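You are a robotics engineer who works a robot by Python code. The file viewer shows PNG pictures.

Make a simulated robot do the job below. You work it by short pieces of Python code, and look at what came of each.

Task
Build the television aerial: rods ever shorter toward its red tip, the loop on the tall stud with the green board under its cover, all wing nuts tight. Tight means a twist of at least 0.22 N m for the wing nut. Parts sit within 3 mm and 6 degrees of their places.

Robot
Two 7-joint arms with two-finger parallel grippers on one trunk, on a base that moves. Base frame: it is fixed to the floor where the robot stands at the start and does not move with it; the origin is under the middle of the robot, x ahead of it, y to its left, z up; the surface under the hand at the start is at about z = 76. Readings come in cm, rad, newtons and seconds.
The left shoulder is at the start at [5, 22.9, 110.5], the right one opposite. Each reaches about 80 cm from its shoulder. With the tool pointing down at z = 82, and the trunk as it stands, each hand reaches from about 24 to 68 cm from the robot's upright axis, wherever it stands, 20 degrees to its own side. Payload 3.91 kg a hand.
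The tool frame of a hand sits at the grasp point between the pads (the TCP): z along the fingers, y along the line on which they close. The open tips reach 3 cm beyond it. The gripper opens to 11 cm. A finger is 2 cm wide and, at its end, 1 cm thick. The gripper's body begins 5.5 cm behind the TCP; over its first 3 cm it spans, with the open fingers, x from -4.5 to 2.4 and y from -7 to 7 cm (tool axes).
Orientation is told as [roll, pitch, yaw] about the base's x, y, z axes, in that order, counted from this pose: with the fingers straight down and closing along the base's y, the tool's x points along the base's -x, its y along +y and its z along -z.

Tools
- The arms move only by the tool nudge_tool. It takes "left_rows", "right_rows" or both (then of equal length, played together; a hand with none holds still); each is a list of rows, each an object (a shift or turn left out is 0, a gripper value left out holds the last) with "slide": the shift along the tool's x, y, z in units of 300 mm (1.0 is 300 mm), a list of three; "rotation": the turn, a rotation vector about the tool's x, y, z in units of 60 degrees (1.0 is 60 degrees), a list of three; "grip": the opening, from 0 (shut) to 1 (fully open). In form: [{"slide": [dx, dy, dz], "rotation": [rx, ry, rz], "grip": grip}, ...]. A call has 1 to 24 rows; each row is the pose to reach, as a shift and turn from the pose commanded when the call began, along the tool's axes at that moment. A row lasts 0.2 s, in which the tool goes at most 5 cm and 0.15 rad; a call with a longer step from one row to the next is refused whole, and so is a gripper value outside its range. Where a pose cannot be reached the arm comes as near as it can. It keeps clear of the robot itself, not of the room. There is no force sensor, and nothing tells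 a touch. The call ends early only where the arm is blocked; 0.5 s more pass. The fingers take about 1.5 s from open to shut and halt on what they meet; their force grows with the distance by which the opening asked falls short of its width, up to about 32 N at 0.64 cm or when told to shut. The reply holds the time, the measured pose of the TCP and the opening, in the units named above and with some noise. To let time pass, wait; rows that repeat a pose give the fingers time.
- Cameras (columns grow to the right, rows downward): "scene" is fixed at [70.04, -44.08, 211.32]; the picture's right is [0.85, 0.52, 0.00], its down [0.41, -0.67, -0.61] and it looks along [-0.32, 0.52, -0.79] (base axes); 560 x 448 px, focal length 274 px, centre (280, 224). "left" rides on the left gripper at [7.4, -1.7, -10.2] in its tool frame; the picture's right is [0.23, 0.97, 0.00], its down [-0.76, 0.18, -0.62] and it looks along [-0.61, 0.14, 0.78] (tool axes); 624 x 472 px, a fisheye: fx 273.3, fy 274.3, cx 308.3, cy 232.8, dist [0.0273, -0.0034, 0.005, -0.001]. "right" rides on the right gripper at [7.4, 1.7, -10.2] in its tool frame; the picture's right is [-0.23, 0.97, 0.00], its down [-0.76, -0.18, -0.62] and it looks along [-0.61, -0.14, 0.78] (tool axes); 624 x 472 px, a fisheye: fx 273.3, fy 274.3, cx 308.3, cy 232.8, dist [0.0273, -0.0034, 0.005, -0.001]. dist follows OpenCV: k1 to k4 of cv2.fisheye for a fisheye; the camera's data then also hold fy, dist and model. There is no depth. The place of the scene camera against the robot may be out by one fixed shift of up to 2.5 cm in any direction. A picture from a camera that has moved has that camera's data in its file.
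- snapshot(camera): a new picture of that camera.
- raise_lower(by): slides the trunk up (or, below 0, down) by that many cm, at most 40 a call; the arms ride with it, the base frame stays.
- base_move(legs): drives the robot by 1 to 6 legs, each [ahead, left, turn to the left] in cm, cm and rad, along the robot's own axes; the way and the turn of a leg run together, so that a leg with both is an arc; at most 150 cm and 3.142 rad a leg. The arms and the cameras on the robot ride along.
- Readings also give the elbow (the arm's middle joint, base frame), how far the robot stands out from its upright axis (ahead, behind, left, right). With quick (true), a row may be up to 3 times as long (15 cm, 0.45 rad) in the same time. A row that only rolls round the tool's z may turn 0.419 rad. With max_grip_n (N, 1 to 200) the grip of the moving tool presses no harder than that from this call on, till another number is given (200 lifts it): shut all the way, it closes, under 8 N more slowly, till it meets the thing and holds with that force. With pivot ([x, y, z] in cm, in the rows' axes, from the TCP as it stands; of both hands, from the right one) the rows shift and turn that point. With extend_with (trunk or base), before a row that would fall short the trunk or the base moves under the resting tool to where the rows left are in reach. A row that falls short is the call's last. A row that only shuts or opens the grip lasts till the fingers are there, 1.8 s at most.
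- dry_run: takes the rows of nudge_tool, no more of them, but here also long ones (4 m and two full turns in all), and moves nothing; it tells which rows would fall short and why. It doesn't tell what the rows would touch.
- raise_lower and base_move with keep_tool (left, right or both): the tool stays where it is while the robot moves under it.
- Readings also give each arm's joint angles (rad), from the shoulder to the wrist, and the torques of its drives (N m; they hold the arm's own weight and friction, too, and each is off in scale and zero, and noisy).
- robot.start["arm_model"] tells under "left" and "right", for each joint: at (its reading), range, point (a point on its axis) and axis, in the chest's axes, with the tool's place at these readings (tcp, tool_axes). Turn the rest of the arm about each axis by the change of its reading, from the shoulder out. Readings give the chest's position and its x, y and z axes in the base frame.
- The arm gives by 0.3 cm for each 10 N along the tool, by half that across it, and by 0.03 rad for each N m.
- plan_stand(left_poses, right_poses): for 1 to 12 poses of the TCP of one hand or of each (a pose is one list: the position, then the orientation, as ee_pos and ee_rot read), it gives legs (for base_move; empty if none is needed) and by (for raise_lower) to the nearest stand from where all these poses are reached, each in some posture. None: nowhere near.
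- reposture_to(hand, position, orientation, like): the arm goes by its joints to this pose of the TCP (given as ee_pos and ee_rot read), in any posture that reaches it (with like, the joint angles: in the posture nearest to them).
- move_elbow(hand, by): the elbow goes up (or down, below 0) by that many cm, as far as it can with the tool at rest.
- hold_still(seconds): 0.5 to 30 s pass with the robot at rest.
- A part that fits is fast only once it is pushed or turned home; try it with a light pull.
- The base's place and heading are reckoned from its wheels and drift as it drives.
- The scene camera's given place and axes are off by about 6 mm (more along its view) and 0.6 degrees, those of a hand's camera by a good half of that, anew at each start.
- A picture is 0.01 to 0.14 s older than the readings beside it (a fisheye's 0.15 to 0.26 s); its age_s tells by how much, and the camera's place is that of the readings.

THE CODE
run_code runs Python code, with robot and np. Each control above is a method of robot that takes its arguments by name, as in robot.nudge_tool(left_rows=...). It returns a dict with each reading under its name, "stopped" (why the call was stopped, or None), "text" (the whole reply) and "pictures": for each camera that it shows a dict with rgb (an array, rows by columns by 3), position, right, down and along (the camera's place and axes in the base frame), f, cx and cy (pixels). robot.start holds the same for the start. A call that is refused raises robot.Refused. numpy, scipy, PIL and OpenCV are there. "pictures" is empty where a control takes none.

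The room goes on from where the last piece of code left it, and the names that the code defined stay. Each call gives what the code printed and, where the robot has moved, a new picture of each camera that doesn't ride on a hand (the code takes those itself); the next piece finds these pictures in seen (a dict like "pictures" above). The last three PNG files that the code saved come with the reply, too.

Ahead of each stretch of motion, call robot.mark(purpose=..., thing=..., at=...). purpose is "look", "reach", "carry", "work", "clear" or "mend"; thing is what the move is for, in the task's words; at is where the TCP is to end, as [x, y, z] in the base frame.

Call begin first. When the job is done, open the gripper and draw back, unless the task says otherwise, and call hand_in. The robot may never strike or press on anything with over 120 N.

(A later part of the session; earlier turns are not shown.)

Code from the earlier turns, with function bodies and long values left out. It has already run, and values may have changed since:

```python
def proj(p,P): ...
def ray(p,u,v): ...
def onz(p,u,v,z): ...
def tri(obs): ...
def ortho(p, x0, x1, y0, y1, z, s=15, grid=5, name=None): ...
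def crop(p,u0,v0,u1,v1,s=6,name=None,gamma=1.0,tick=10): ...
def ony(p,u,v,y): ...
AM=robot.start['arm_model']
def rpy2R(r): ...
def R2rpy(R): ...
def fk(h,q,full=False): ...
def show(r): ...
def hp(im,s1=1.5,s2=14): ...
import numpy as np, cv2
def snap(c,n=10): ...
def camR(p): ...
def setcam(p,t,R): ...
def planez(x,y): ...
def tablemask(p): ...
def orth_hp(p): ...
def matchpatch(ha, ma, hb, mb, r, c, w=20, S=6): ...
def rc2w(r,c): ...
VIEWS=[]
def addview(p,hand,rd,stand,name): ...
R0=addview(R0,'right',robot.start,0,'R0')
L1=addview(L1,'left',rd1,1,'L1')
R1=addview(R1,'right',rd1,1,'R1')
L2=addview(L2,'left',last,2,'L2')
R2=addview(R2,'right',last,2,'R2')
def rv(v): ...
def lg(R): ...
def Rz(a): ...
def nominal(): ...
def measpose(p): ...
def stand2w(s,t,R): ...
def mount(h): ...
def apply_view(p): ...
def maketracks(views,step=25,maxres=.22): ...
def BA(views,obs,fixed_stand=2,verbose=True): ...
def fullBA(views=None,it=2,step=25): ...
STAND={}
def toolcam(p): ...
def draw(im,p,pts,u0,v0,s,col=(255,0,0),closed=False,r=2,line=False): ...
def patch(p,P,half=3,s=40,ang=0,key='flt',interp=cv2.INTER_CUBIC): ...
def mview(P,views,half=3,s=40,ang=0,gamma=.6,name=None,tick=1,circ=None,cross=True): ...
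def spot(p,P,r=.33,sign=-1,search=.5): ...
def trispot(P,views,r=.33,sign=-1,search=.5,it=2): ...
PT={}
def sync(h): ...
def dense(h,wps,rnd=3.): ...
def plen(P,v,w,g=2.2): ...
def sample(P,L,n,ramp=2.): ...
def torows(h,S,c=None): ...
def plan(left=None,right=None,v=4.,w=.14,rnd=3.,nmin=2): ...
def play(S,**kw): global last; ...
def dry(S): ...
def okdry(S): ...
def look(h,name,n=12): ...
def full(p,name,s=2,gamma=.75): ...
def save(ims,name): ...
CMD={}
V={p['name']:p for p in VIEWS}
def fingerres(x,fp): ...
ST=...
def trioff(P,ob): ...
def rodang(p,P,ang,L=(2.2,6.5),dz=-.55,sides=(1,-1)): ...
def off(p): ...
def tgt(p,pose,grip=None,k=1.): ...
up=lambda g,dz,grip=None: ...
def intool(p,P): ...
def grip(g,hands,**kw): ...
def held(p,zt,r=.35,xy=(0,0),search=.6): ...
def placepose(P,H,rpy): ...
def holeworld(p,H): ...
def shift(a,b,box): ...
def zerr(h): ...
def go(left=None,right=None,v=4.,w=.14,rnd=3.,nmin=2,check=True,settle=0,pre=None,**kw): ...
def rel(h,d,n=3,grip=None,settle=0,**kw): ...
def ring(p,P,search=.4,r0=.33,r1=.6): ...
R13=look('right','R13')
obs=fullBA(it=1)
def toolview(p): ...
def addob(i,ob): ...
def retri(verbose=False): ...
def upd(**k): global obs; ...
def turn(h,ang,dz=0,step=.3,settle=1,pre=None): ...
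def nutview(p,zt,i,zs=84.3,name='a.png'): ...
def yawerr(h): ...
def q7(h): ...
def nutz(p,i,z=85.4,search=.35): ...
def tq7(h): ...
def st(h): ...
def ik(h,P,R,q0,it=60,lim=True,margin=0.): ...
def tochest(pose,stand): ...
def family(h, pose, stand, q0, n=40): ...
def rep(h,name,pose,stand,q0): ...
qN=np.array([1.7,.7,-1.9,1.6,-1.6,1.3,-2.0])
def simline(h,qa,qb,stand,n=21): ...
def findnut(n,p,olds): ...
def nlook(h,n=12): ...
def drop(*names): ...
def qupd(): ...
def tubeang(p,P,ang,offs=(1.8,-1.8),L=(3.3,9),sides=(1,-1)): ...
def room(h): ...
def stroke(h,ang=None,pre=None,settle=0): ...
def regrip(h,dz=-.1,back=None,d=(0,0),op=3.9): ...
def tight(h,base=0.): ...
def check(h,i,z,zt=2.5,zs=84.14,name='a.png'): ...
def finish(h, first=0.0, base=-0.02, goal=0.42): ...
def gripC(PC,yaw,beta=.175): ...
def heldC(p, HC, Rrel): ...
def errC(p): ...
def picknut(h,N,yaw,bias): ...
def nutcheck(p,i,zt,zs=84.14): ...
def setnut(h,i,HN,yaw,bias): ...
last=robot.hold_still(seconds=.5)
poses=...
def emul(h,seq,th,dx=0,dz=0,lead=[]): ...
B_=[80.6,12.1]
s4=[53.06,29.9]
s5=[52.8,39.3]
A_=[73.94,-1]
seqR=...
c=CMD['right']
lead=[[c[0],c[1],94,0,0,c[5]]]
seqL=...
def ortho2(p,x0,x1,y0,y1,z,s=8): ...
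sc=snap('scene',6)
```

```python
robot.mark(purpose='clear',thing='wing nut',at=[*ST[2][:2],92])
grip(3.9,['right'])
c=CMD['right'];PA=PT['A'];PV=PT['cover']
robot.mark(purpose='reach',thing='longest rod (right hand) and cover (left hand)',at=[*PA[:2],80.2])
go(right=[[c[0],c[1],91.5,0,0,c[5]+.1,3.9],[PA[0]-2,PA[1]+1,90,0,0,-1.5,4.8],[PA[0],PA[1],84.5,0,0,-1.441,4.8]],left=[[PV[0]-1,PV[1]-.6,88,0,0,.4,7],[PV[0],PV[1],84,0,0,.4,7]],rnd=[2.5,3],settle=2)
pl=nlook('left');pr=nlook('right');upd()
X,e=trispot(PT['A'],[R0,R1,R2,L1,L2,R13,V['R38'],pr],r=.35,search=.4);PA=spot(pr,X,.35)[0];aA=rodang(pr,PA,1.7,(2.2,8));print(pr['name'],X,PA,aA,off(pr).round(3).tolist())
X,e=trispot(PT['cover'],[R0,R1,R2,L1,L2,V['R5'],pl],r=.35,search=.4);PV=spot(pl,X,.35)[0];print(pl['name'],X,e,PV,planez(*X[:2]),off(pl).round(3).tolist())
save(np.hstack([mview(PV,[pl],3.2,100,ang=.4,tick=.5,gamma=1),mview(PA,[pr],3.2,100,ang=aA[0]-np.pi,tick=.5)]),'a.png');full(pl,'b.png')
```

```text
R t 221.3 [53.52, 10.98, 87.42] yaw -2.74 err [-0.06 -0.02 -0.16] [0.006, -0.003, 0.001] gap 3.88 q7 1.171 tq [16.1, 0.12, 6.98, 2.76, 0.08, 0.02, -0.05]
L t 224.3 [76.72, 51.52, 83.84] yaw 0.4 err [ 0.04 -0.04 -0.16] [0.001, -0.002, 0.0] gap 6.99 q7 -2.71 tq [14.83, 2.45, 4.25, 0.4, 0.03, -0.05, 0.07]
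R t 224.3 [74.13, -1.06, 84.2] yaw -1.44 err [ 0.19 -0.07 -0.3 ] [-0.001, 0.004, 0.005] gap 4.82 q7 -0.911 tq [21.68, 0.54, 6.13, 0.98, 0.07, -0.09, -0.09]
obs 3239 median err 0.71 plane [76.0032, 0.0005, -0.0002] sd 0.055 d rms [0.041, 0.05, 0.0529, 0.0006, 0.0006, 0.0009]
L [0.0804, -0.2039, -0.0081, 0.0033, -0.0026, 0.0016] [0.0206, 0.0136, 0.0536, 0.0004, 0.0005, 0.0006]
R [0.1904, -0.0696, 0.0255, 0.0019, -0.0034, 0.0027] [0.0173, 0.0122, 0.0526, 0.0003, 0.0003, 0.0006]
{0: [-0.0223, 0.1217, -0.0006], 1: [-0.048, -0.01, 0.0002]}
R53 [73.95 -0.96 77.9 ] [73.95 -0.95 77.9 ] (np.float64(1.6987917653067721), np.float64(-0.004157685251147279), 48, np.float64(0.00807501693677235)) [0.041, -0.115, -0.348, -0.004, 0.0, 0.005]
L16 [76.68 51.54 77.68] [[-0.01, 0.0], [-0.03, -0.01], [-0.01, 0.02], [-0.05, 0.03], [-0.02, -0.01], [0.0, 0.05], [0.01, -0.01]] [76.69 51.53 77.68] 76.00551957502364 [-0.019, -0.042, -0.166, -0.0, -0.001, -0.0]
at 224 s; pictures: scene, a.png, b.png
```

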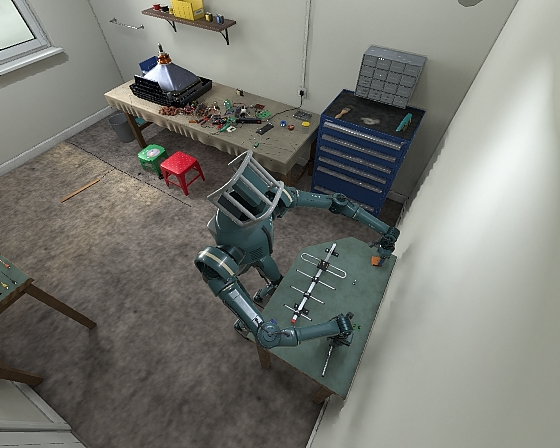

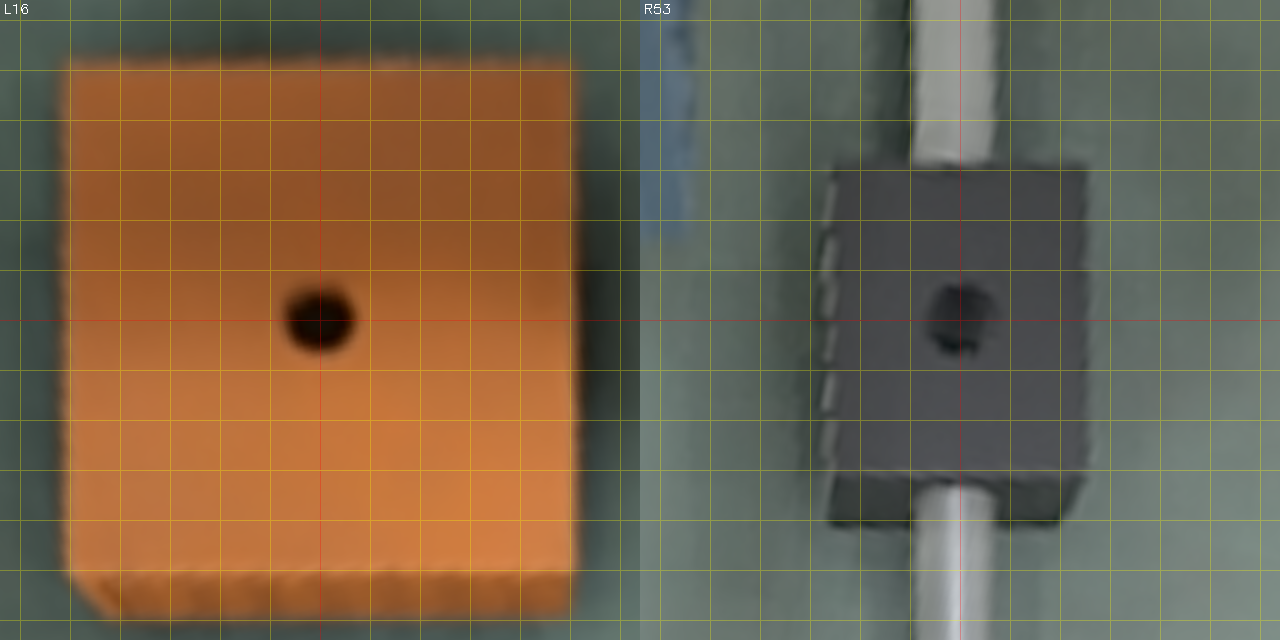

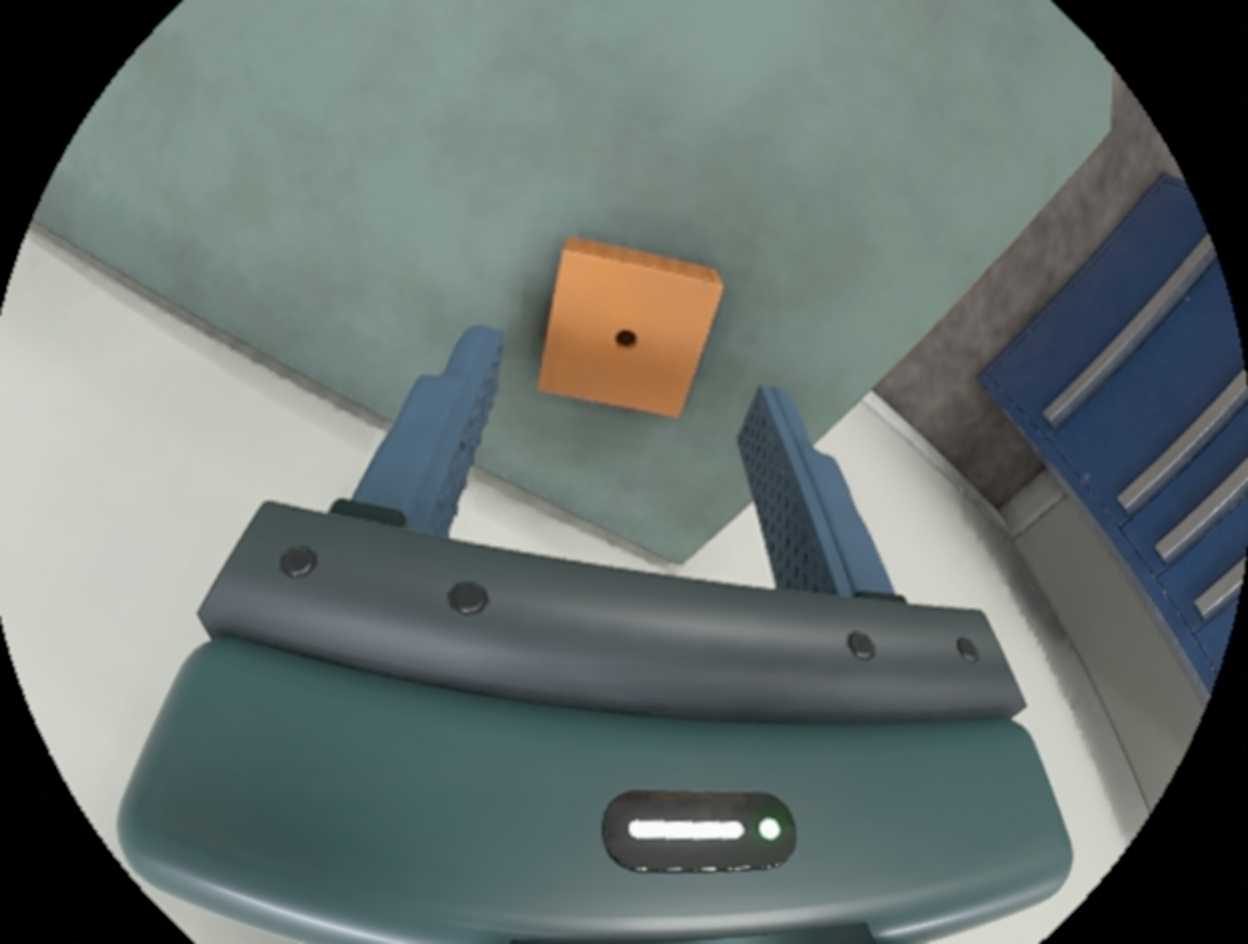

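```python
gl=[PV[0],PV[1],PV[2]-1.1+3+.1,0,0,.4,6.6];gr=[PA[0]-.03,PA[1]+.05,PA[2]-.75+3+.15,0,0,-1.445,4.4]
go(left=[up(gl,2),gl],right=[up(gr,2),gr],v=1.8,rnd=1,settle=2)
pl=nlook('left');pr=nlook('right');qupd()
a=intool(pl,spot(pl,PV,.35)[0]);b=intool(pr,spot(pr,PA,.35)[0]);print(a,b);VIEWS.pop();VIEWS.pop()
assert np.abs(a[:2]).max()<.4 and np.abs(b[:2]).max()<.4 and 2.05<b[2]<2.5
grip(0,['left','right'])
pl=nlook('left');pr=nlook('right');qupd()
HV=intool(pl,spot(pl,PV,.35)[0]);HA=intool(pr,spot(pr,PA,.35)[0]);print(pl['name'],HV,pr['name'],HA)
save(np.hstack([crop(pl,230,130,400,270,s=4,gamma=.7,tick=20),crop(pr,240,130,390,270,s=4,gamma=.7,tick=20)]),'a.png')
```

```text
L t 225.8 [76.74, 51.51, 79.68] yaw 0.4 err [ 0.05 -0.02 -0.  ] [0.001, -0.002, 0.0] gap 6.7 q7 -2.786 tq [15.24, 3.62, 3.4, 0.83, 0.01, 0.02, 0.03]
R t 225.8 [74.04, -0.93, 80.12] yaw -1.44 err [ 0.12 -0.03 -0.18] [0.0, -0.003, -0.001] gap 4.43 q7 -0.935 tq [21.63, 0.4, 5.67, 1.71, 0.09, -0.11, -0.08]
[0.09 0.11 1.93] [ 0.03 -0.14  2.21]
L t 226.9 [76.73, 51.51, 79.68] yaw 0.4 err [ 0.04 -0.02 -0.  ] [-0.001, -0.003, -0.0] gap 5.05 q7 -2.784 tq [15.3, 3.24, 3.46, 0.41, 0.07, -0.03, 0.02]
R t 226.9 [74.04, -0.93, 80.12] yaw -1.44 err [ 0.12 -0.03 -0.18] [0.0, -0.003, -0.001] gap 2.5 q7 -0.935 tq [22.12, 0.43, 5.83, 1.54, 0.08, -0.06, -0.11]
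L18 [0.09 0.   1.93] R55 [ 0.02 -0.05  2.21]
at 227 s; pictures: scene, a.png
```

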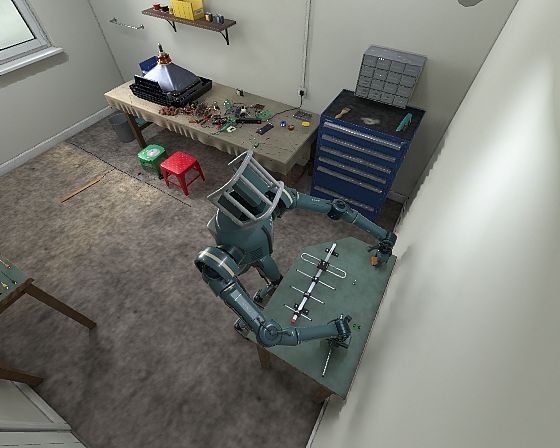

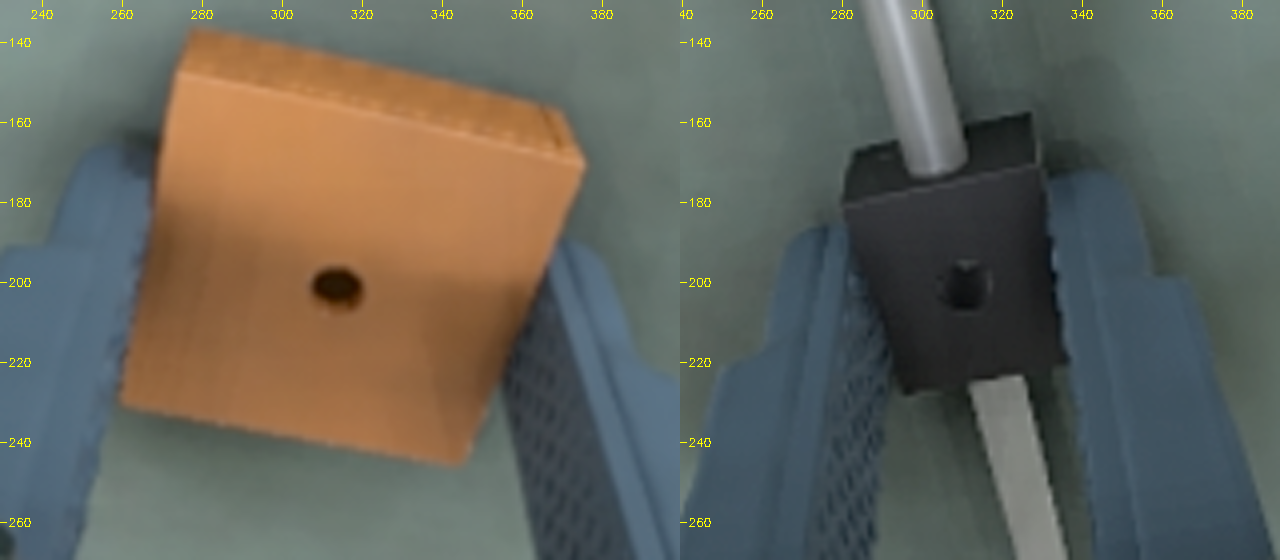

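```python
cl=CMD['left'];cr=CMD['right']
robot.mark(purpose='carry',thing='longest rod (right hand) and cover (left hand)',at=[*ST[5][:2],86.4])
go(left=[[cl[0]-1,cl[1]-.3,86,0,0,cl[5]],[65,49,92,0,0,.1]],right=[[cr[0],cr[1],86,0,0,cr[5]],[69,1,92,0,0,-1.1]],rnd=3)
pre={h:(np.array(last[h+'_ee_pos']),np.array(last[h+'_ee_rot'])) for h in CMD}
last=robot.base_move(legs=[[0,0,.33]]);print(last['text'])
```

```text
L t 228.8 [64.93, 49.18, 92.17] yaw 0.1 err [-0.07  0.18  0.17] [0.003, -0.001, 0.003] gap 5.05 q7 -2.595 tq [10.67, 2.33, 6.77, 0.37, 0.15, 0.11, -0.02]
R t 228.8 [68.97, 1.08, 91.85] yaw -1.1 err [-0.03  0.08 -0.15] [0.001, 0.002, -0.001] gap 2.5 q7 -1.014 tq [20.81, 0.07, 7.34, 1.0, 0.18, -0.01, -0.09]
time_s: 232.8
left_ee_pos: [56.31, 57.7, 92.16]
left_ee_rot: [0.004, -0.003, 0.301]
left_finger_gap: 5.05
left_joint angles: [1.299, 1.141, -1.374, 1.593, -1.688, 1.522, -2.597]
left_joint torques: [10.78, 2.99, 6.53, 0.56, 0.06, 0.01, 0.03]
left_elbow: [26.67, 62.73, 112.85]
right_ee_pos: [69.62, 11.19, 91.9]
right_ee_rot: [-0.002, 0.004, -0.904]
right_finger_gap: 2.5
right_joint angles: [1.421, 0.414, -1.525, 1.44, -1.702, 1.538, -1.014]
right_joint torques: [21.03, 0.33, 7.31, 1.17, 0.12, -0.02, -0.11]
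right_elbow: [57.7, -16.28, 111.97]
trunk travel left (down, up): [-38.4, 11.9]
robot x, y, heading: [17.87, 9.61, 0.202]
stands out: [57.2, 29.5, 56.5, 39.8]
chest position: [17.87, 9.83, 116.4]
chest axes: [[0.9801, 0.1983, 0.0], [-0.1983, 0.9801, 0.0], [0.0, 0.0, 1.0]]
stopped in leg 1: the robot was blocked (the scanner: something stands in the base's way); the commanded pose is now the measured one
at 233 s; pictures: scene
```

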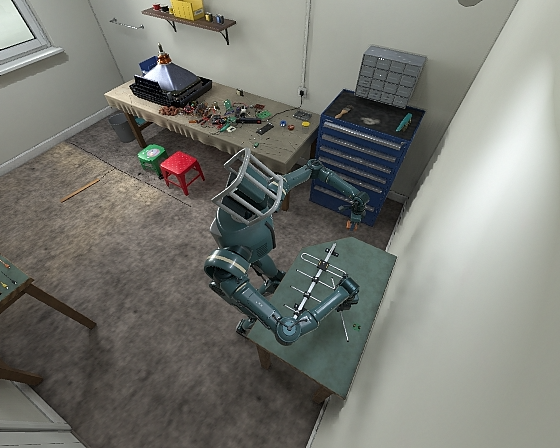

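```python
for h in CMD: sync(h)
def emul2(h,seq,d):
    S=[np.r_[np.array(p[:3])-np.r_[d,0][:3],p[3:6],3.] for p in seq]
    return robot.dry_run(**{h+'_rows':torows(h,S)})['text']
B_=[80.0,12.0]
seqR=[[*s5,92,0,0,.03],[*s5,86.4,0,0,.03],[*s5,92,0,0,.03],[*B_,86,0,0,.19],[*B_,79.0,0,0,.19],[*B_,90,0,0,.19],[*s4,92,0,0,.03],[*s4,87.1,0,0,.03]]
for d in([0,0],[-.7,6],[-.7,9]):
    print(d,emul2('right',seqR,d))
    for h,n,p in(('right','s5',[*s5,86.4,0,0,.03]),('right','board',[*B_,79.05,0,0,.19]),('left','N4',[70.9,32.8,79.25,0,0,1.47]),('left','N5',[52,49.1,79.25,0,0,1.6]),('left','s5',[*s5,88,0,0,1.5])):
        F=family(h,p,(17.87+d[0],9.8+d[1],.2,116.4),[1.4,.2,-1.5,1,-1.7,1.4,-1.6 if h=='right' else -.6]);print('  ',n,len(F),F[len(F)//2].round(2) if F else '')
```

```text
[0, 0] right hand would fall short: row 1, 2, 3 (row 1: joint 2 at its end (1 is at the shoulder); short by 2.0 cm and 0.052 rad; another posture of the arm reaches the last pose; with extend_with the robot looks for a place from which the rows are in reach)
   s5 0 
   board 27 [ 1.24 -0.02 -1.49  0.4  -1.78  1.3  -2.7 ]
   N4 28 [ 1.21  0.28 -1.53  0.98 -1.83  1.33 -1.15]
   N5 34 [ 0.76  1.05 -1.13  1.78 -2.    1.38 -1.06]
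   s5 26 [ 1.34  0.95 -1.6   2.   -1.79  1.43 -0.77]
[-0.7, 6] every row is in reach
   s5 21 [ 1.28 -0.25 -1.59  1.16 -1.85  1.51 -1.55]
   board 27 [ 1.23  0.2  -1.49  0.64 -1.78  1.31 -2.68]
   N4 27 [ 1.21  0.14 -1.54  0.89 -1.84  1.34 -1.09]
   N5 32 [ 0.85  0.95 -1.25  1.84 -2.04  1.41 -0.88]
   s5 25 [ 1.41  0.78 -1.7   1.99 -1.77  1.4  -0.6 ]
[-0.7, 9] every row is in reach
   s5 27 [ 1.28 -0.14 -1.59  1.32 -1.86  1.52 -1.5 ]
   board 28 [ 1.22  0.3  -1.49  0.74 -1.78  1.31 -2.67]
   N4 27 [ 1.21  0.07 -1.54  0.86 -1.85  1.34 -1.05]
   N5 31 [ 0.85  0.89 -1.27  1.87 -2.07  1.44 -0.8 ]
   s5 24 [ 1.48  0.68 -1.78  1.99 -1.75  1.36 -0.51]
at 233 s; pictures: scene
```

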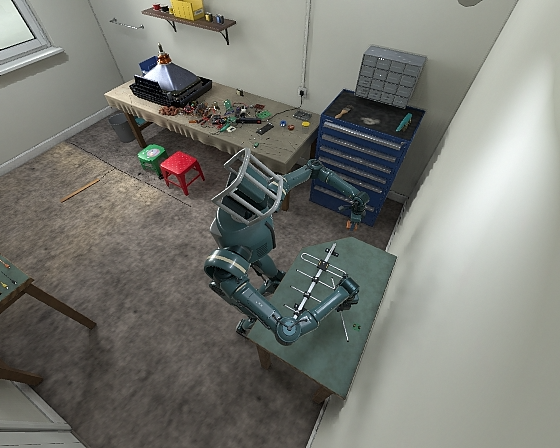

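```python
d=Rz(-.2)@[-.9,8,0]
last=robot.base_move(legs=[[float(d[0]),float(d[1]),0]]);print(last['text'])
last=robot.hold_still(seconds=.5)
for h in CMD: sync(h)
CURSTAND=3
pl=nlook('left');pr=nlook('right')
for p in(pl,pr):
    CMD[p['hand']][:3]=p['meas'][0];p['cmd']=CMD[p['hand']].copy()
upd();upd()
print([ (p['name'],p['d'].round(3)) for p in(pl,pr)],np.bincount(obs[:,1].astype(int))[-2:])
full(pl,'a.png');full(pr,'b.png')
```

```text
time_s: 234.9
left_ee_pos: [56.27, 57.66, 92.21]
left_ee_rot: [0.005, -0.002, 0.302]
left_finger_gap: 5.05
left_joint angles: [1.299, 1.141, -1.374, 1.593, -1.688, 1.522, -2.597]
left_joint torques: [10.75, 2.77, 6.64, 0.65, 0.03, 0.0, 0.01]
left_elbow: [26.57, 62.76, 112.72]
right_ee_pos: [69.61, 11.3, 91.78]
right_ee_rot: [-0.002, 0.004, -0.904]
right_finger_gap: 2.5
right_joint angles: [1.421, 0.414, -1.525, 1.44, -1.702, 1.538, -1.014]
right_joint torques: [20.89, 0.55, 7.38, 1.3, 0.17, 0.0, -0.1]
right_elbow: [58.02, -16.69, 112.11]
trunk travel left (down, up): [-38.4, 11.9]
robot x, y, heading: [17.99, 10.06, 0.204]
stands out: [57.2, 29.5, 56.5, 39.8]
chest position: [17.82, 9.85, 116.37]
chest axes: [[0.9801, 0.1983, 0.0], [-0.1983, 0.9801, 0.0], [0.0, 0.0, 1.0]]
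stopped in leg 1: the robot was blocked (the scanner: something stands in the base's way); the commanded pose is now the measured one
obs 3595 median err 0.71 plane [75.9958, 0.0004, -0.0004] sd 0.054 d rms [0.0398, 0.0518, 0.0514, 0.0006, 0.0005, 0.0009]
L [0.0663, -0.2036, 0.0059, 0.0033, -0.0024, 0.0015] [0.0192, 0.0131, 0.0528, 0.0004, 0.0005, 0.0006]
R [0.173, -0.0751, 0.0338, 0.0019, -0.0032, 0.0025] [0.0159, 0.0114, 0.052, 0.0003, 0.0003, 0.0005]
{0: [-0.0163, 0.124, -0.0004], 1: [-0.0463, -0.0089, 0.0002], 3: [0.0784, -0.0665, -0.0035]}
obs 3593 median err 0.71 plane [75.9958, 0.0004, -0.0004] sd 0.054 d rms [0.0398, 0.0518, 0.0512, 0.0006, 0.0005, 0.0009]
L [0.0664, -0.2037, 0.0052, 0.0033, -0.0024, 0.0015] [0.0193, 0.0131, 0.0528, 0.0004, 0.0005, 0.0006]
R [0.1737, -0.0753, 0.0342, 0.0019, -0.0032, 0.0025] [0.0159, 0.0114, 0.052, 0.0003, 0.0003, 0.0005]
{0: [-0.0171, 0.124, -0.0004], 1: [-0.0478, -0.0094, 0.0002], 3: [0.0774, -0.0656, -0.0035]}
[('L19', array([-0.01,  0.08, -0.03,  0.  ,  0.  ,  0.  ])), ('R56', array([ 0.02, -0.08,  0.06, -0.  , -0.  , -0.  ]))] [98 99]
at 235 s; pictures: scene, a.png, b.png
```

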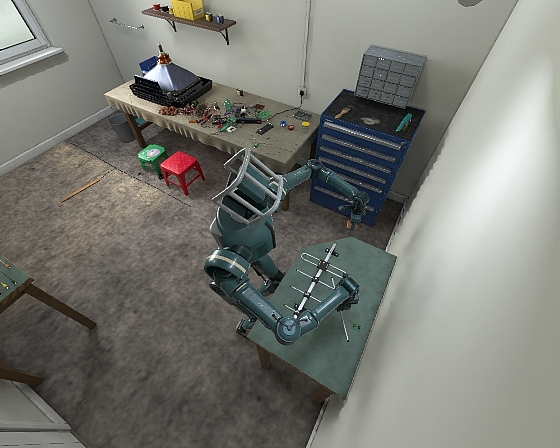

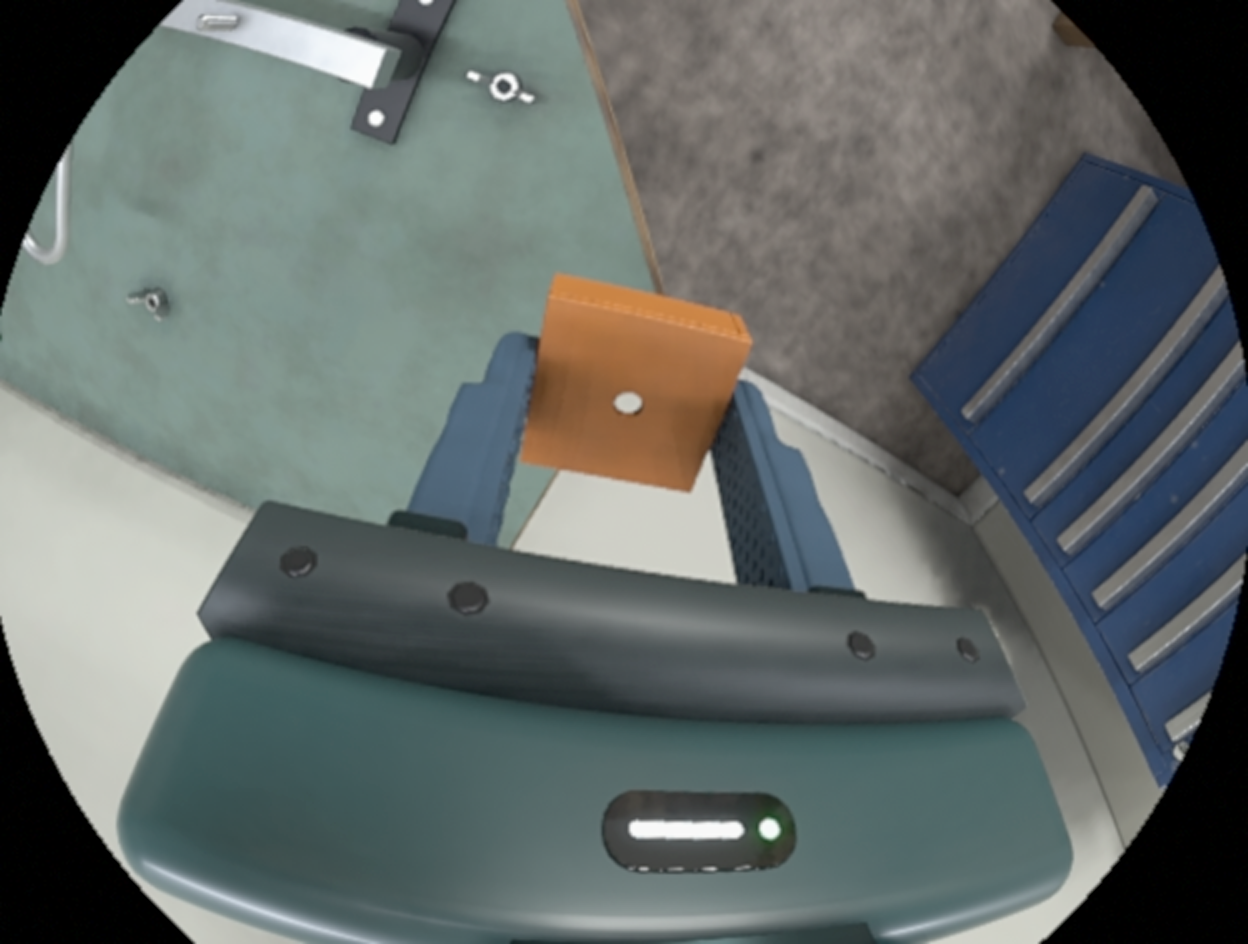

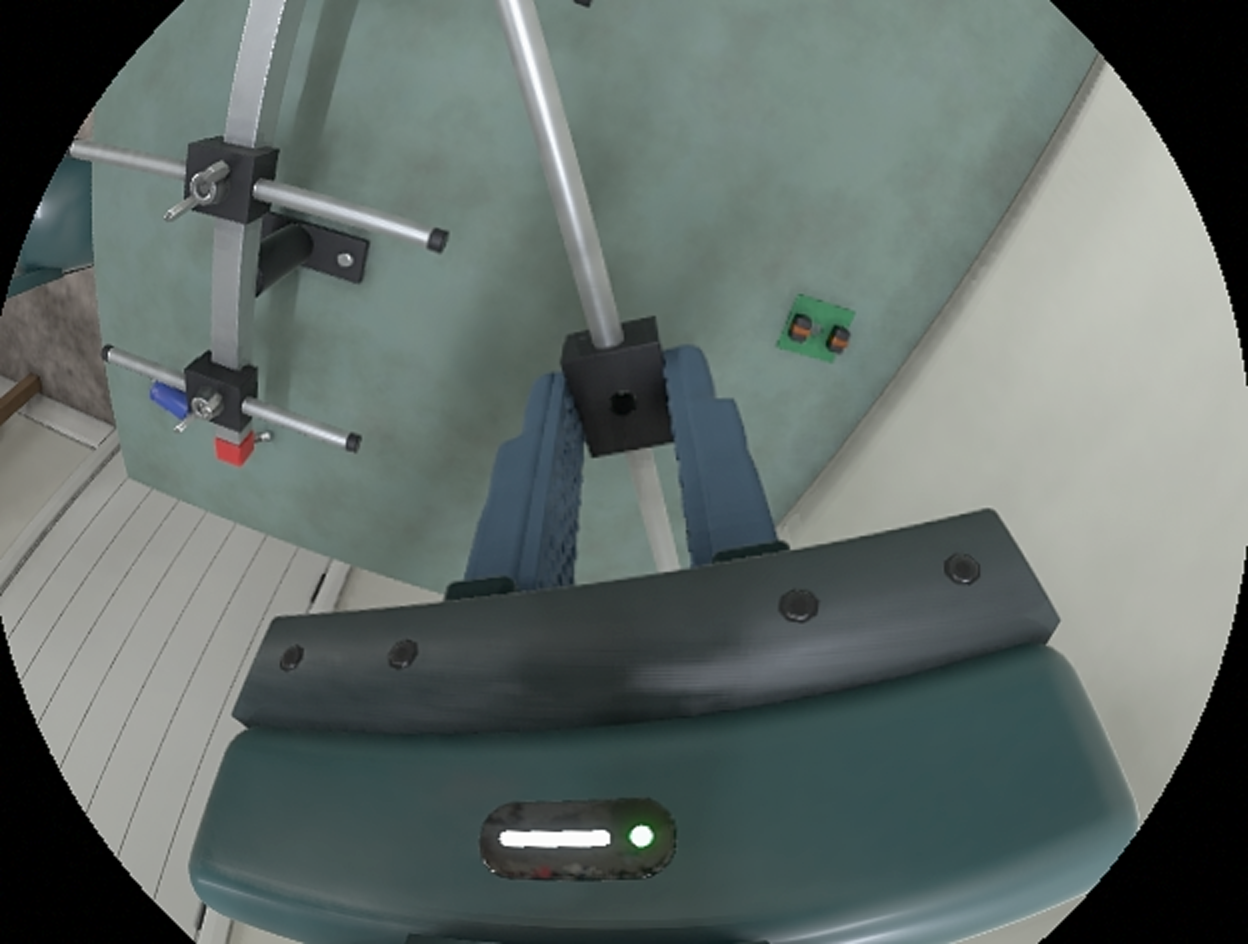

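```python
import inspect
r=robot.snapshot(camera='scene')
print(r['text'])
from PIL import Image
im=r['pictures']['scene']['rgb']
Image.fromarray(im).resize((1400,1120),Image.LANCZOS).save('sc.png')
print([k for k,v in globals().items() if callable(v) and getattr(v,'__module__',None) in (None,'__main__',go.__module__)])
for h in ('left','right'): print(h,np.array(AM[h]['range']).T)
```

```text
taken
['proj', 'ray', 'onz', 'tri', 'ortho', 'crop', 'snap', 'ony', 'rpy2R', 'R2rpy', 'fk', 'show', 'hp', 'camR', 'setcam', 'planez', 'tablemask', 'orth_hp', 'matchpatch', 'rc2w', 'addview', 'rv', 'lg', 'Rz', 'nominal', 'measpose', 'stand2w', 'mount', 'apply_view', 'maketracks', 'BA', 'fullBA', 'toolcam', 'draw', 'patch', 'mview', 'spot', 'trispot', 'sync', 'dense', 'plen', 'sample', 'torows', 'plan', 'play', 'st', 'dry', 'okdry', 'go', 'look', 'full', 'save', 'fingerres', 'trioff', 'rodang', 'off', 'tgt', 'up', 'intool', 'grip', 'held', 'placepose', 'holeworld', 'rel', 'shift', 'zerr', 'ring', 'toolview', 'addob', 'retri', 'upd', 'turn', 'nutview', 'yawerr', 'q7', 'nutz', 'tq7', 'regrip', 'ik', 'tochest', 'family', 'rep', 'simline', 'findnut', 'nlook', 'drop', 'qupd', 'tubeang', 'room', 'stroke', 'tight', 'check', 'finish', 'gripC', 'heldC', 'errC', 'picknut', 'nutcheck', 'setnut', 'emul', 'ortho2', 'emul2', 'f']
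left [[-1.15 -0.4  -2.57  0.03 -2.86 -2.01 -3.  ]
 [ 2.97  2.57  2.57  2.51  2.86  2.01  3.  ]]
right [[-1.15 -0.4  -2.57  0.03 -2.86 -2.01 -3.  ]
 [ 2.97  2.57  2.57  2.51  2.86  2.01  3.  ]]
at 235 s; pictures: sc.png
```

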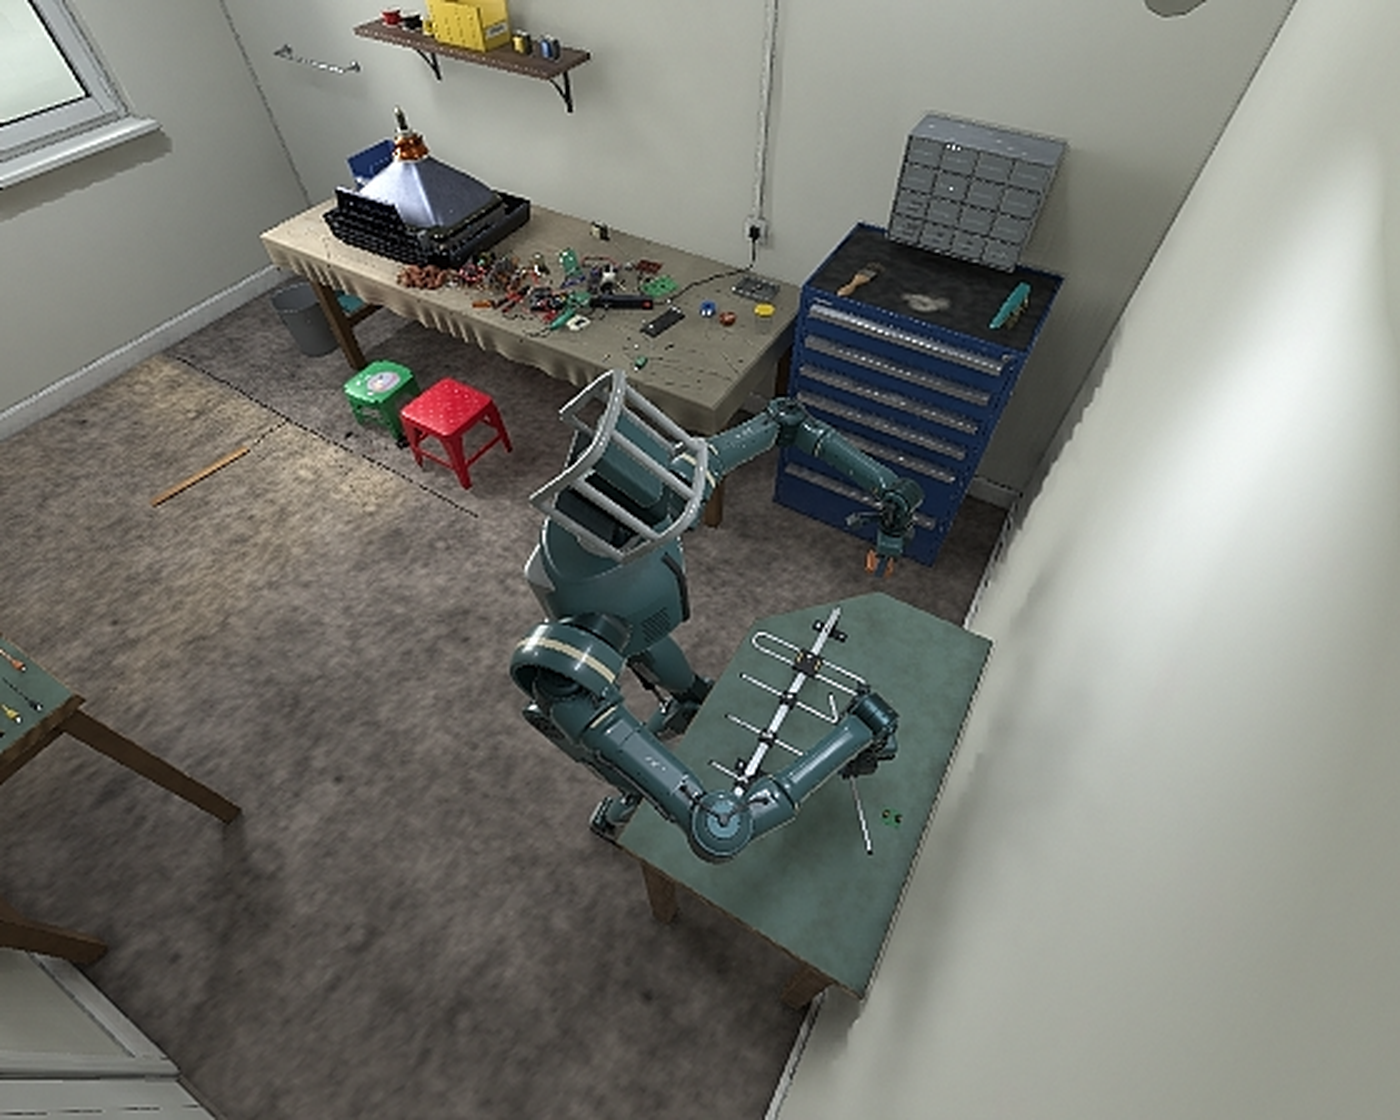

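```python
print(last['text'])
print(emul2('right',seqR[:3],[0,0]))
qR=np.array(last['right_joint angles']) if 'right_joint angles' in last else None
print([k for k in last.keys()])
```

```text
time_s: 235.4
left_ee_pos: [56.28, 57.66, 92.21]
left_ee_rot: [0.004, -0.001, 0.301]
left_finger_gap: 5.05
left_joint angles: [1.299, 1.141, -1.374, 1.593, -1.688, 1.522, -2.597]
left_joint torques: [10.56, 2.99, 6.6, 0.7, 0.06, -0.01, 0.01]
left_elbow: [26.57, 62.76, 112.72]
right_ee_pos: [69.61, 11.3, 91.78]
right_ee_rot: [-0.002, 0.004, -0.904]
right_finger_gap: 2.5
right_joint angles: [1.421, 0.414, -1.525, 1.44, -1.702, 1.538, -1.014]
right_joint torques: [21.0, 0.52, 7.43, 1.41, 0.17, -0.04, -0.1]
right_elbow: [58.02, -16.69, 112.11]
trunk travel left (down, up): [-38.4, 11.9]
robot x, y, heading: [17.99, 10.06, 0.204]
stands out: [57.2, 29.5, 56.5, 39.8]
chest position: [17.82, 9.85, 116.37]
chest axes: [[0.9801, 0.1983, 0.0], [-0.1983, 0.9801, 0.0], [0.0, 0.0, 1.0]]
right hand would fall short: row 1, 2, 3 (row 1: joint 2 at its end (1 is at the shoulder); short by 1.8 cm and 0.052 rad; no clear posture reaches the last pose from here; it does with the base 7.1 cm ahead and 7.1 to the left; it does with the tool turned by [0.175, 0.192, 0.0] rad about the base axes; with extend_with the robot looks for a place from which the rows are in reach)
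['stopped', 'text', 'time_s', 'left_ee_pos', 'left_ee_rot', 'left_finger_gap', 'left_joint angles', 'left_joint torques', 'left_elbow', 'right_ee_pos', 'right_ee_rot', 'right_finger_gap', 'right_joint angles', 'right_joint torques', 'right_elbow', 'trunk travel left (down, up)', 'robot x, y, heading', 'stands out', 'chest position', 'chest axes', 'pictures']
at 235 s; pictures: scene
```

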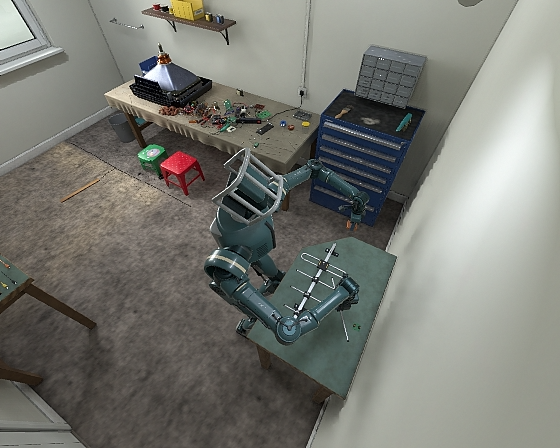

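```python
print(last['stopped'])
qR=np.array(last['right_joint angles']);qL=np.array(last['left_joint angles'])
PR=[[52.8,39.3,92,0,0,.03],[52.8,39.3,86.2,0,0,.03],[80,12.1,79,0,0,.19],[53.06,29.9,87.1,0,0,.03]]
PL=[[53.06,29.9,87.5,0,0,.03],[70.86,32.8,78.9,0,0,1.47],[70.86,32.8,91,0,0,1.47],[52,49.1,78.9,0,0,1.6],[52.8,39.3,87,0,0,0.]]
def marg(h,pose,stand,q0):
    F=family(h,np.array(pose,float),stand,q0)
    if not F: return None
    rg=np.array(AM[h]['range']);F=np.array(F)
    m=np.minimum(F-rg[:,0],rg[:,1]-F)[:,:6].min(1);i=m.argmax()
    return round(m[i],2),round(F[i][3],2)
x,y,th=17.85,9.85,.2
for a,l,t in [(0,0,0),(-3,0,.15),(-4,0,.15),(-5,0,.2),(-4,3,.15),(-4,6,.1),(-4,8,0),(-3,3,.2),(-3,0,.25)]:
    thm=th+t/2
    s=(x+a*np.cos(thm)-l*np.sin(thm),y+a*np.sin(thm)+l*np.cos(thm),th+t)
    for z in (116.4,111):
        print((a,l,t,z),[marg('right',p,s+(z,),qR) for p in PR],[marg('left',p,s+(z,),qL) for p in PL])
```

```text
None
(0, 0, 0, 116.4) [None, None, (np.float64(0.35), np.float64(0.39)), (np.float64(0.28), np.float64(1.36))] [(np.float64(0.52), np.float64(2.0)), (np.float64(0.68), np.float64(0.97)), (np.float64(0.68), np.float64(1.17)), (np.float64(0.74), np.float64(1.77)), (np.float64(0.53), np.float64(1.99))]
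(0, 0, 0, 111) [None, None, (np.float64(0.5), np.float64(0.63)), (np.float64(0.28), np.float64(1.41))] [(np.float64(0.47), np.float64(2.04)), (np.float64(0.72), np.float64(1.09)), (np.float64(0.64), np.float64(1.2)), (np.float64(0.65), np.float64(1.87)), (np.float64(0.48), np.float64(2.03))]
(-3, 0, 0.15, 116.4) [(np.float64(0.11), np.float64(0.93)), (np.float64(0.09), np.float64(0.85)), (np.float64(0.46), np.float64(0.49)), (np.float64(0.45), np.float64(1.41))] [(np.float64(0.69), np.float64(1.74)), None, (np.float64(0.36), np.float64(0.61)), (np.float64(0.8), np.float64(1.5)), (np.float64(0.7), np.float64(1.72))]
(-3, 0, 0.15, 111) [(np.float64(0.11), np.float64(0.95)), (np.float64(0.11), np.float64(0.92)), (np.float64(0.66), np.float64(0.7)), (np.float64(0.46), np.float64(1.45))] [(np.float64(0.69), np.float64(1.78)), (np.float64(0.28), np.float64(0.42)), (np.float64(0.38), np.float64(0.65)), (np.float64(0.74), np.float64(1.59)), (np.float64(0.66), np.float64(1.76))]
(-4, 0, 0.15, 116.4) [(np.float64(0.09), np.float64(0.87)), (np.float64(0.07), np.float64(0.79)), (np.float64(0.18), np.float64(0.22)), (np.float64(0.44), np.float64(1.37))] [(np.float64(0.7), np.float64(1.69)), None, (np.float64(0.29), np.float64(0.45)), (np.float64(0.8), np.float64(1.45)), (np.float64(0.7), np.float64(1.67))]
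(-4, 0, 0.15, 111) [(np.float64(0.1), np.float64(0.89)), (np.float64(0.09), np.float64(0.87)), (np.float64(0.53), np.float64(0.57)), (np.float64(0.45), np.float64(1.41))] [(np.float64(0.68), np.float64(1.74)), None, (np.float64(0.32), np.float64(0.51)), (np.float64(0.74), np.float64(1.55)), (np.float64(0.66), np.float64(1.72))]
(-5, 0, 0.2, 116.4) [(np.float64(0.15), np.float64(0.89)), (np.float64(0.13), np.float64(0.81)), (np.float64(0.26), np.float64(0.29)), (np.float64(0.5), np.float64(1.38))] [(np.float64(0.7), np.float64(1.6)), None, None, (np.float64(0.79), np.float64(1.34)), (np.float64(0.7), np.float64(1.57))]
(-5, 0, 0.2, 111) [(np.float64(0.16), np.float64(0.91)), (np.float64(0.15), np.float64(0.89)), (np.float64(0.56), np.float64(0.59)), (np.float64(0.51), np.float64(1.43))] [(np.float64(0.68), np.float64(1.64)), None, None, (np.float64(0.73), np.float64(1.44)), (np.float64(0.66), np.float64(1.62))]
(-4, 3, 0.15, 116.4) [(np.float64(0.22), np.float64(1.04)), (np.float64(0.2), np.float64(0.98)), (np.float64(0.31), np.float64(0.35)), (np.float64(0.54), np.float64(1.47))] [(np.float64(0.7), np.float64(1.65)), None, None, (np.float64(0.78), np.float64(1.47)), (np.float64(0.7), np.float64(1.65))]
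(-4, 3, 0.15, 111) [(np.float64(0.22), np.float64(1.06)), (np.float64(0.21), np.float64(1.04)), (np.float64(0.58), np.float64(0.61)), (np.float64(0.54), np.float64(1.51))] [(np.float64(0.69), np.float64(1.69)), None, (np.float64(0.17), np.float64(0.31)), (np.float64(0.73), np.float64(1.56)), (np.float64(0.67), np.float64(1.7))]
(-4, 6, 0.1, 116.4) [(np.float64(0.26), np.float64(1.13)), (np.float64(0.24), np.float64(1.06)), None, (np.float64(0.57), np.float64(1.51))] [(np.float64(0.7), np.float64(1.64)), None, (np.float64(0.16), np.float64(0.3)), (np.float64(0.78), np.float64(1.53)), (np.float64(0.7), np.float64(1.69))]
(-4, 6, 0.1, 111) [(np.float64(0.26), np.float64(1.15)), (np.float64(0.26), np.float64(1.13)), (np.float64(0.45), np.float64(0.49)), (np.float64(0.57), np.float64(1.56))] [(np.float64(0.69), np.float64(1.69)), None, (np.float64(0.21), np.float64(0.4)), (np.float64(0.73), np.float64(1.62)), (np.float64(0.67), np.float64(1.73))]
(-4, 8, 0, 116.4) [(np.float64(0.2), np.float64(1.11)), (np.float64(0.18), np.float64(1.04)), None, (np.float64(0.51), np.float64(1.49))] [(np.float64(0.7), np.float64(1.72)), None, (np.float64(0.4), np.float64(0.66)), (np.float64(0.79), np.float64(1.65)), (np.float64(0.69), np.float64(1.78))]
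(-4, 8, 0, 111) [(np.float64(0.2), np.float64(1.13)), (np.float64(0.19), np.float64(1.11)), None, (np.float64(0.51), np.float64(1.53))] [(np.float64(0.69), np.float64(1.76)), (np.float64(0.33), np.float64(0.5)), (np.float64(0.42), np.float64(0.7)), (np.float64(0.73), np.float64(1.74)), (np.float64(0.67), np.float64(1.83))]
(-3, 3, 0.2, 116.4) [(np.float64(0.3), np.float64(1.16)), (np.float64(0.28), np.float64(1.1)), (np.float64(0.65), np.float64(0.68)), (np.float64(0.59), np.float64(1.56))] [(np.float64(0.68), np.float64(1.63)), None, None, (np.float64(0.78), np.float64(1.45)), (np.float64(0.7), np.float64(1.64))]
(-3, 3, 0.2, 111) [(np.float64(0.3), np.float64(1.18)), (np.float64(0.3), np.float64(1.16)), (np.float64(0.74), np.float64(0.84)), (np.float64(0.6), np.float64(1.6))] [(np.float64(0.67), np.float64(1.68)), None, (np.float64(0.05), np.float64(0.18)), (np.float64(0.72), np.float64(1.55)), (np.float64(0.67), np.float64(1.69))]
(-3, 0, 0.25, 116.4) [(np.float64(0.26), np.float64(1.08)), (np.float64(0.24), np.float64(1.01)), (np.float64(0.74), np.float64(0.78)), (np.float64(0.57), np.float64(1.51))] [(np.float64(0.69), np.float64(1.63)), None, None, (np.float64(0.78), np.float64(1.39)), (np.float64(0.7), np.float64(1.61))]
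(-3, 0, 0.25, 111) [(np.float64(0.27), np.float64(1.1)), (np.float64(0.26), np.float64(1.08)), (np.float64(0.75), np.float64(0.92)), (np.float64(0.57), np.float64(1.56))] [(np.float64(0.69), np.float64(1.68)), None, None, (np.float64(0.73), np.float64(1.48)), (np.float64(0.67), np.float64(1.66))]
at 235 s; pictures: none, as the robot has not moved
```

```python
PR=[[52.8,39.3,92,0,0,.03],[52.8,39.3,86.2,0,0,.03],[80,12.1,79,0,0,.19],[53.06,29.9,87.1,0,0,.03],[70.86,32.8,78.9,0,0,1.47-np.pi],[70.86,32.8,78.9,0,0,1.47]]
PL=[[53.06,29.9,87.5,0,0,.03],[70.86,32.8,78.9,0,0,1.47],[52,49.1,78.9,0,0,1.6],[52.8,39.3,87,0,0,0.]]
fm=lambda m: None if m is None else (float(m[0]),float(m[1]))
for a,l,t in [(-2,0,.15),(-2,0,.2),(-2,0,.25),(-2,2,.2),(-3,0,.25),(-3,3,.2),(-3,2,.25),(-3,3,.25),(-4,3,.25),(-4,3,.3)]:
    thm=th+t/2
    s=(x+a*np.cos(thm)-l*np.sin(thm),y+a*np.sin(thm)+l*np.cos(thm),th+t)
    for z in (116.4,):
        print((a,l,t,z),[fm(marg('right',p,s+(z,),qR)) for p in PR],[fm(marg('left',p,s+(z,),qL)) for p in PL])
print(STAND)
```

```text
(-2, 0, 0.15, 116.4) [(0.12, 0.98), (0.1, 0.91), (0.6, 0.64), (0.45, 1.45), None, None] [(0.69, 1.78), (0.21, 0.28), (0.8, 1.55), (0.7, 1.76)]
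(-2, 0, 0.2, 116.4) [(0.2, 1.06), (0.18, 0.99), (0.73, 0.76), (0.52, 1.5), None, None] [(0.69, 1.73), None, (0.79, 1.49), (0.7, 1.71)]
(-2, 0, 0.25, 116.4) [(0.27, 1.13), (0.25, 1.06), (0.81, 0.87), (0.58, 1.55), None, None] [(0.7, 1.68), None, (0.78, 1.44), (0.7, 1.66)]
(-2, 2, 0.2, 116.4) [(0.27, 1.16), (0.26, 1.1), (0.75, 0.78), (0.58, 1.56), None, None] [(0.7, 1.69), None, (0.78, 1.5), (0.7, 1.7)]
(-3, 0, 0.25, 116.4) [(0.26, 1.08), (0.24, 1.01), (0.74, 0.78), (0.57, 1.51), None, None] [(0.69, 1.63), None, (0.78, 1.39), (0.7, 1.61)]
(-3, 3, 0.2, 116.4) [(0.3, 1.16), (0.28, 1.1), (0.65, 0.68), (0.59, 1.56), None, None] [(0.68, 1.63), None, (0.78, 1.45), (0.7, 1.64)]
(-3, 2, 0.25, 116.4) [(0.33, 1.17), (0.32, 1.11), (0.75, 0.79), (0.63, 1.58), None, None] [(0.65, 1.6), None, (0.78, 1.39), (0.7, 1.6)]
(-3, 3, 0.25, 116.4) [(0.37, 1.22), (0.35, 1.16), (0.76, 0.79), (0.65, 1.61), (0.28, 0.34), None] [(0.62, 1.58), None, (0.78, 1.39), (0.7, 1.59)]
(-4, 3, 0.25, 116.4) [(0.36, 1.17), (0.34, 1.11), (0.65, 0.69), (0.65, 1.57), None, None] [(0.61, 1.53), None, (0.78, 1.34), (0.7, 1.54)]
(-4, 3, 0.3, 116.4) [(0.43, 1.23), (0.41, 1.18), (0.76, 0.8), (0.71, 1.62), (0.34, 0.38), None] [(0.55, 1.48), None, (0.78, 1.27), (0.7, 1.48)]
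{0: array([-0.02,  0.12, -0.  ]), 1: array([-0.05, -0.01,  0.  ]), 3: array([ 0.08, -0.07, -0.  ])}
at 235 s; pictures: none, as the robot has not moved
```

```python
robot.mark(purpose='carry',thing='longest rod',at=[52.8,39.3,86.3])
r=robot.base_move(legs=[[-3.3,3.0,0.28]])
print(r['text']);print(r['stopped'])
last=r
```

```text
time_s: 237.0
left_ee_pos: [37.31, 68.3, 92.15]
left_ee_rot: [0.004, -0.002, 0.586]
left_finger_gap: 5.05
left_joint angles: [1.299, 1.141, -1.375, 1.593, -1.688, 1.522, -2.595]
left_joint torques: [11.17, 3.08, 6.66, 0.36, 0.08, -0.05, -0.02]
left_elbow: [7.15, 65.02, 112.54]
right_ee_pos: [63.13, 27.52, 91.85]
right_ee_rot: [-0.001, 0.004, -0.617]
right_finger_gap: 2.5
right_joint angles: [1.421, 0.414, -1.525, 1.44, -1.702, 1.538, -1.014]
right_joint torques: [20.61, 0.41, 7.27, 1.51, 0.16, 0.01, -0.09]
right_elbow: [59.19, -1.94, 112.14]
trunk travel left (down, up): [-38.4, 11.9]
robot x, y, heading: [13.65, 11.87, 0.487]
stands out: [57.2, 29.5, 56.5, 39.8]
chest position: [13.94, 11.54, 116.35]
chest axes: [[0.8845, 0.4665, 0.0001], [-0.4665, 0.8845, -0.0002], [-0.0001, 0.0001, 1.0]]
None
at 237 s; pictures: scene
```

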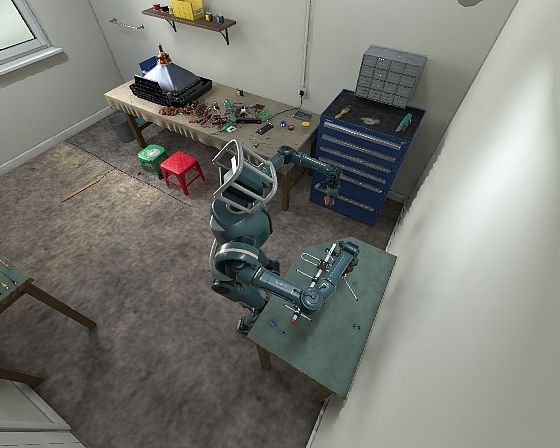

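```python
CURSTAND=4
sync('left');sync('right');print(CMD)
p=nlook('right');upd();print(STAND,off(p),p['T'])
print(emul2('right',seqR,[0,0]))
Image.fromarray(p['rgb']).resize((1248,944),Image.LANCZOS).save('a.png')
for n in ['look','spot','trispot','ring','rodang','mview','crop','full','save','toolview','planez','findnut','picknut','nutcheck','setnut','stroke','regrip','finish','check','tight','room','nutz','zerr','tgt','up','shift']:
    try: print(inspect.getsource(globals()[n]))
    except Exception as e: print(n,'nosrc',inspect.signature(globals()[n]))
```

```text
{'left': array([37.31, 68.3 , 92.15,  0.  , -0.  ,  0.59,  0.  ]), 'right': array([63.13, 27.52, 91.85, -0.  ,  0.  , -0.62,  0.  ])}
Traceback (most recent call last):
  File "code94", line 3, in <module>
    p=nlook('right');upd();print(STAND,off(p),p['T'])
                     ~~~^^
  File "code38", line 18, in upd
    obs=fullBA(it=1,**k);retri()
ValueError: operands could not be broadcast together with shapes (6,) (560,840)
at 237 s; pictures: none, as the robot has not moved
```

```python
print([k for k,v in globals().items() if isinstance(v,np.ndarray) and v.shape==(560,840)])
import types
def names(c):
    s=set(c.co_names)
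    for k in c.co_consts:
        if isinstance(k,types.CodeType): s|=names(k)
    return s
for fn in ['fullBA','BA','maketracks','apply_view','mount','stand2w','measpose','nominal','addview','retri','look']:
    ns=[n_ for n_ in names(globals()[fn].__code__) if n_ in globals() and not callable(globals()[n_]) and not isinstance(globals()[n_],types.ModuleType)]
    print(fn,[(n_,type(globals()[n_]).__name__,getattr(globals()[n_],'shape',None)) for n_ in ns])
import traceback
try: upd()
except Exception: print(traceback.format_exc())
```

```text
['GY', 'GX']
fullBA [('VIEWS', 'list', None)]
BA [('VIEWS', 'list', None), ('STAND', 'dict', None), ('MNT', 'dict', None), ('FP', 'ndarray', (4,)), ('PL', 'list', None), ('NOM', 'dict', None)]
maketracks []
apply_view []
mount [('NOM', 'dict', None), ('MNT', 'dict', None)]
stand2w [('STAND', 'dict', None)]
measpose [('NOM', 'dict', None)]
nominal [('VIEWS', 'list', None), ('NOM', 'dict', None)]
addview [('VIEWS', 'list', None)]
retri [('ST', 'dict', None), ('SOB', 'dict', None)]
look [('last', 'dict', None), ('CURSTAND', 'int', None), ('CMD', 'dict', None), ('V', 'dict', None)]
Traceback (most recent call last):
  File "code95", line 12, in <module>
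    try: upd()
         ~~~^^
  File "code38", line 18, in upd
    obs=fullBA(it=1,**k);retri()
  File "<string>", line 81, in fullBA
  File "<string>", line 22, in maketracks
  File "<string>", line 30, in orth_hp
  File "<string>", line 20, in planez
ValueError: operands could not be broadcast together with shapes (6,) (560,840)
at 237 s; pictures: none, as the robot has not moved
```

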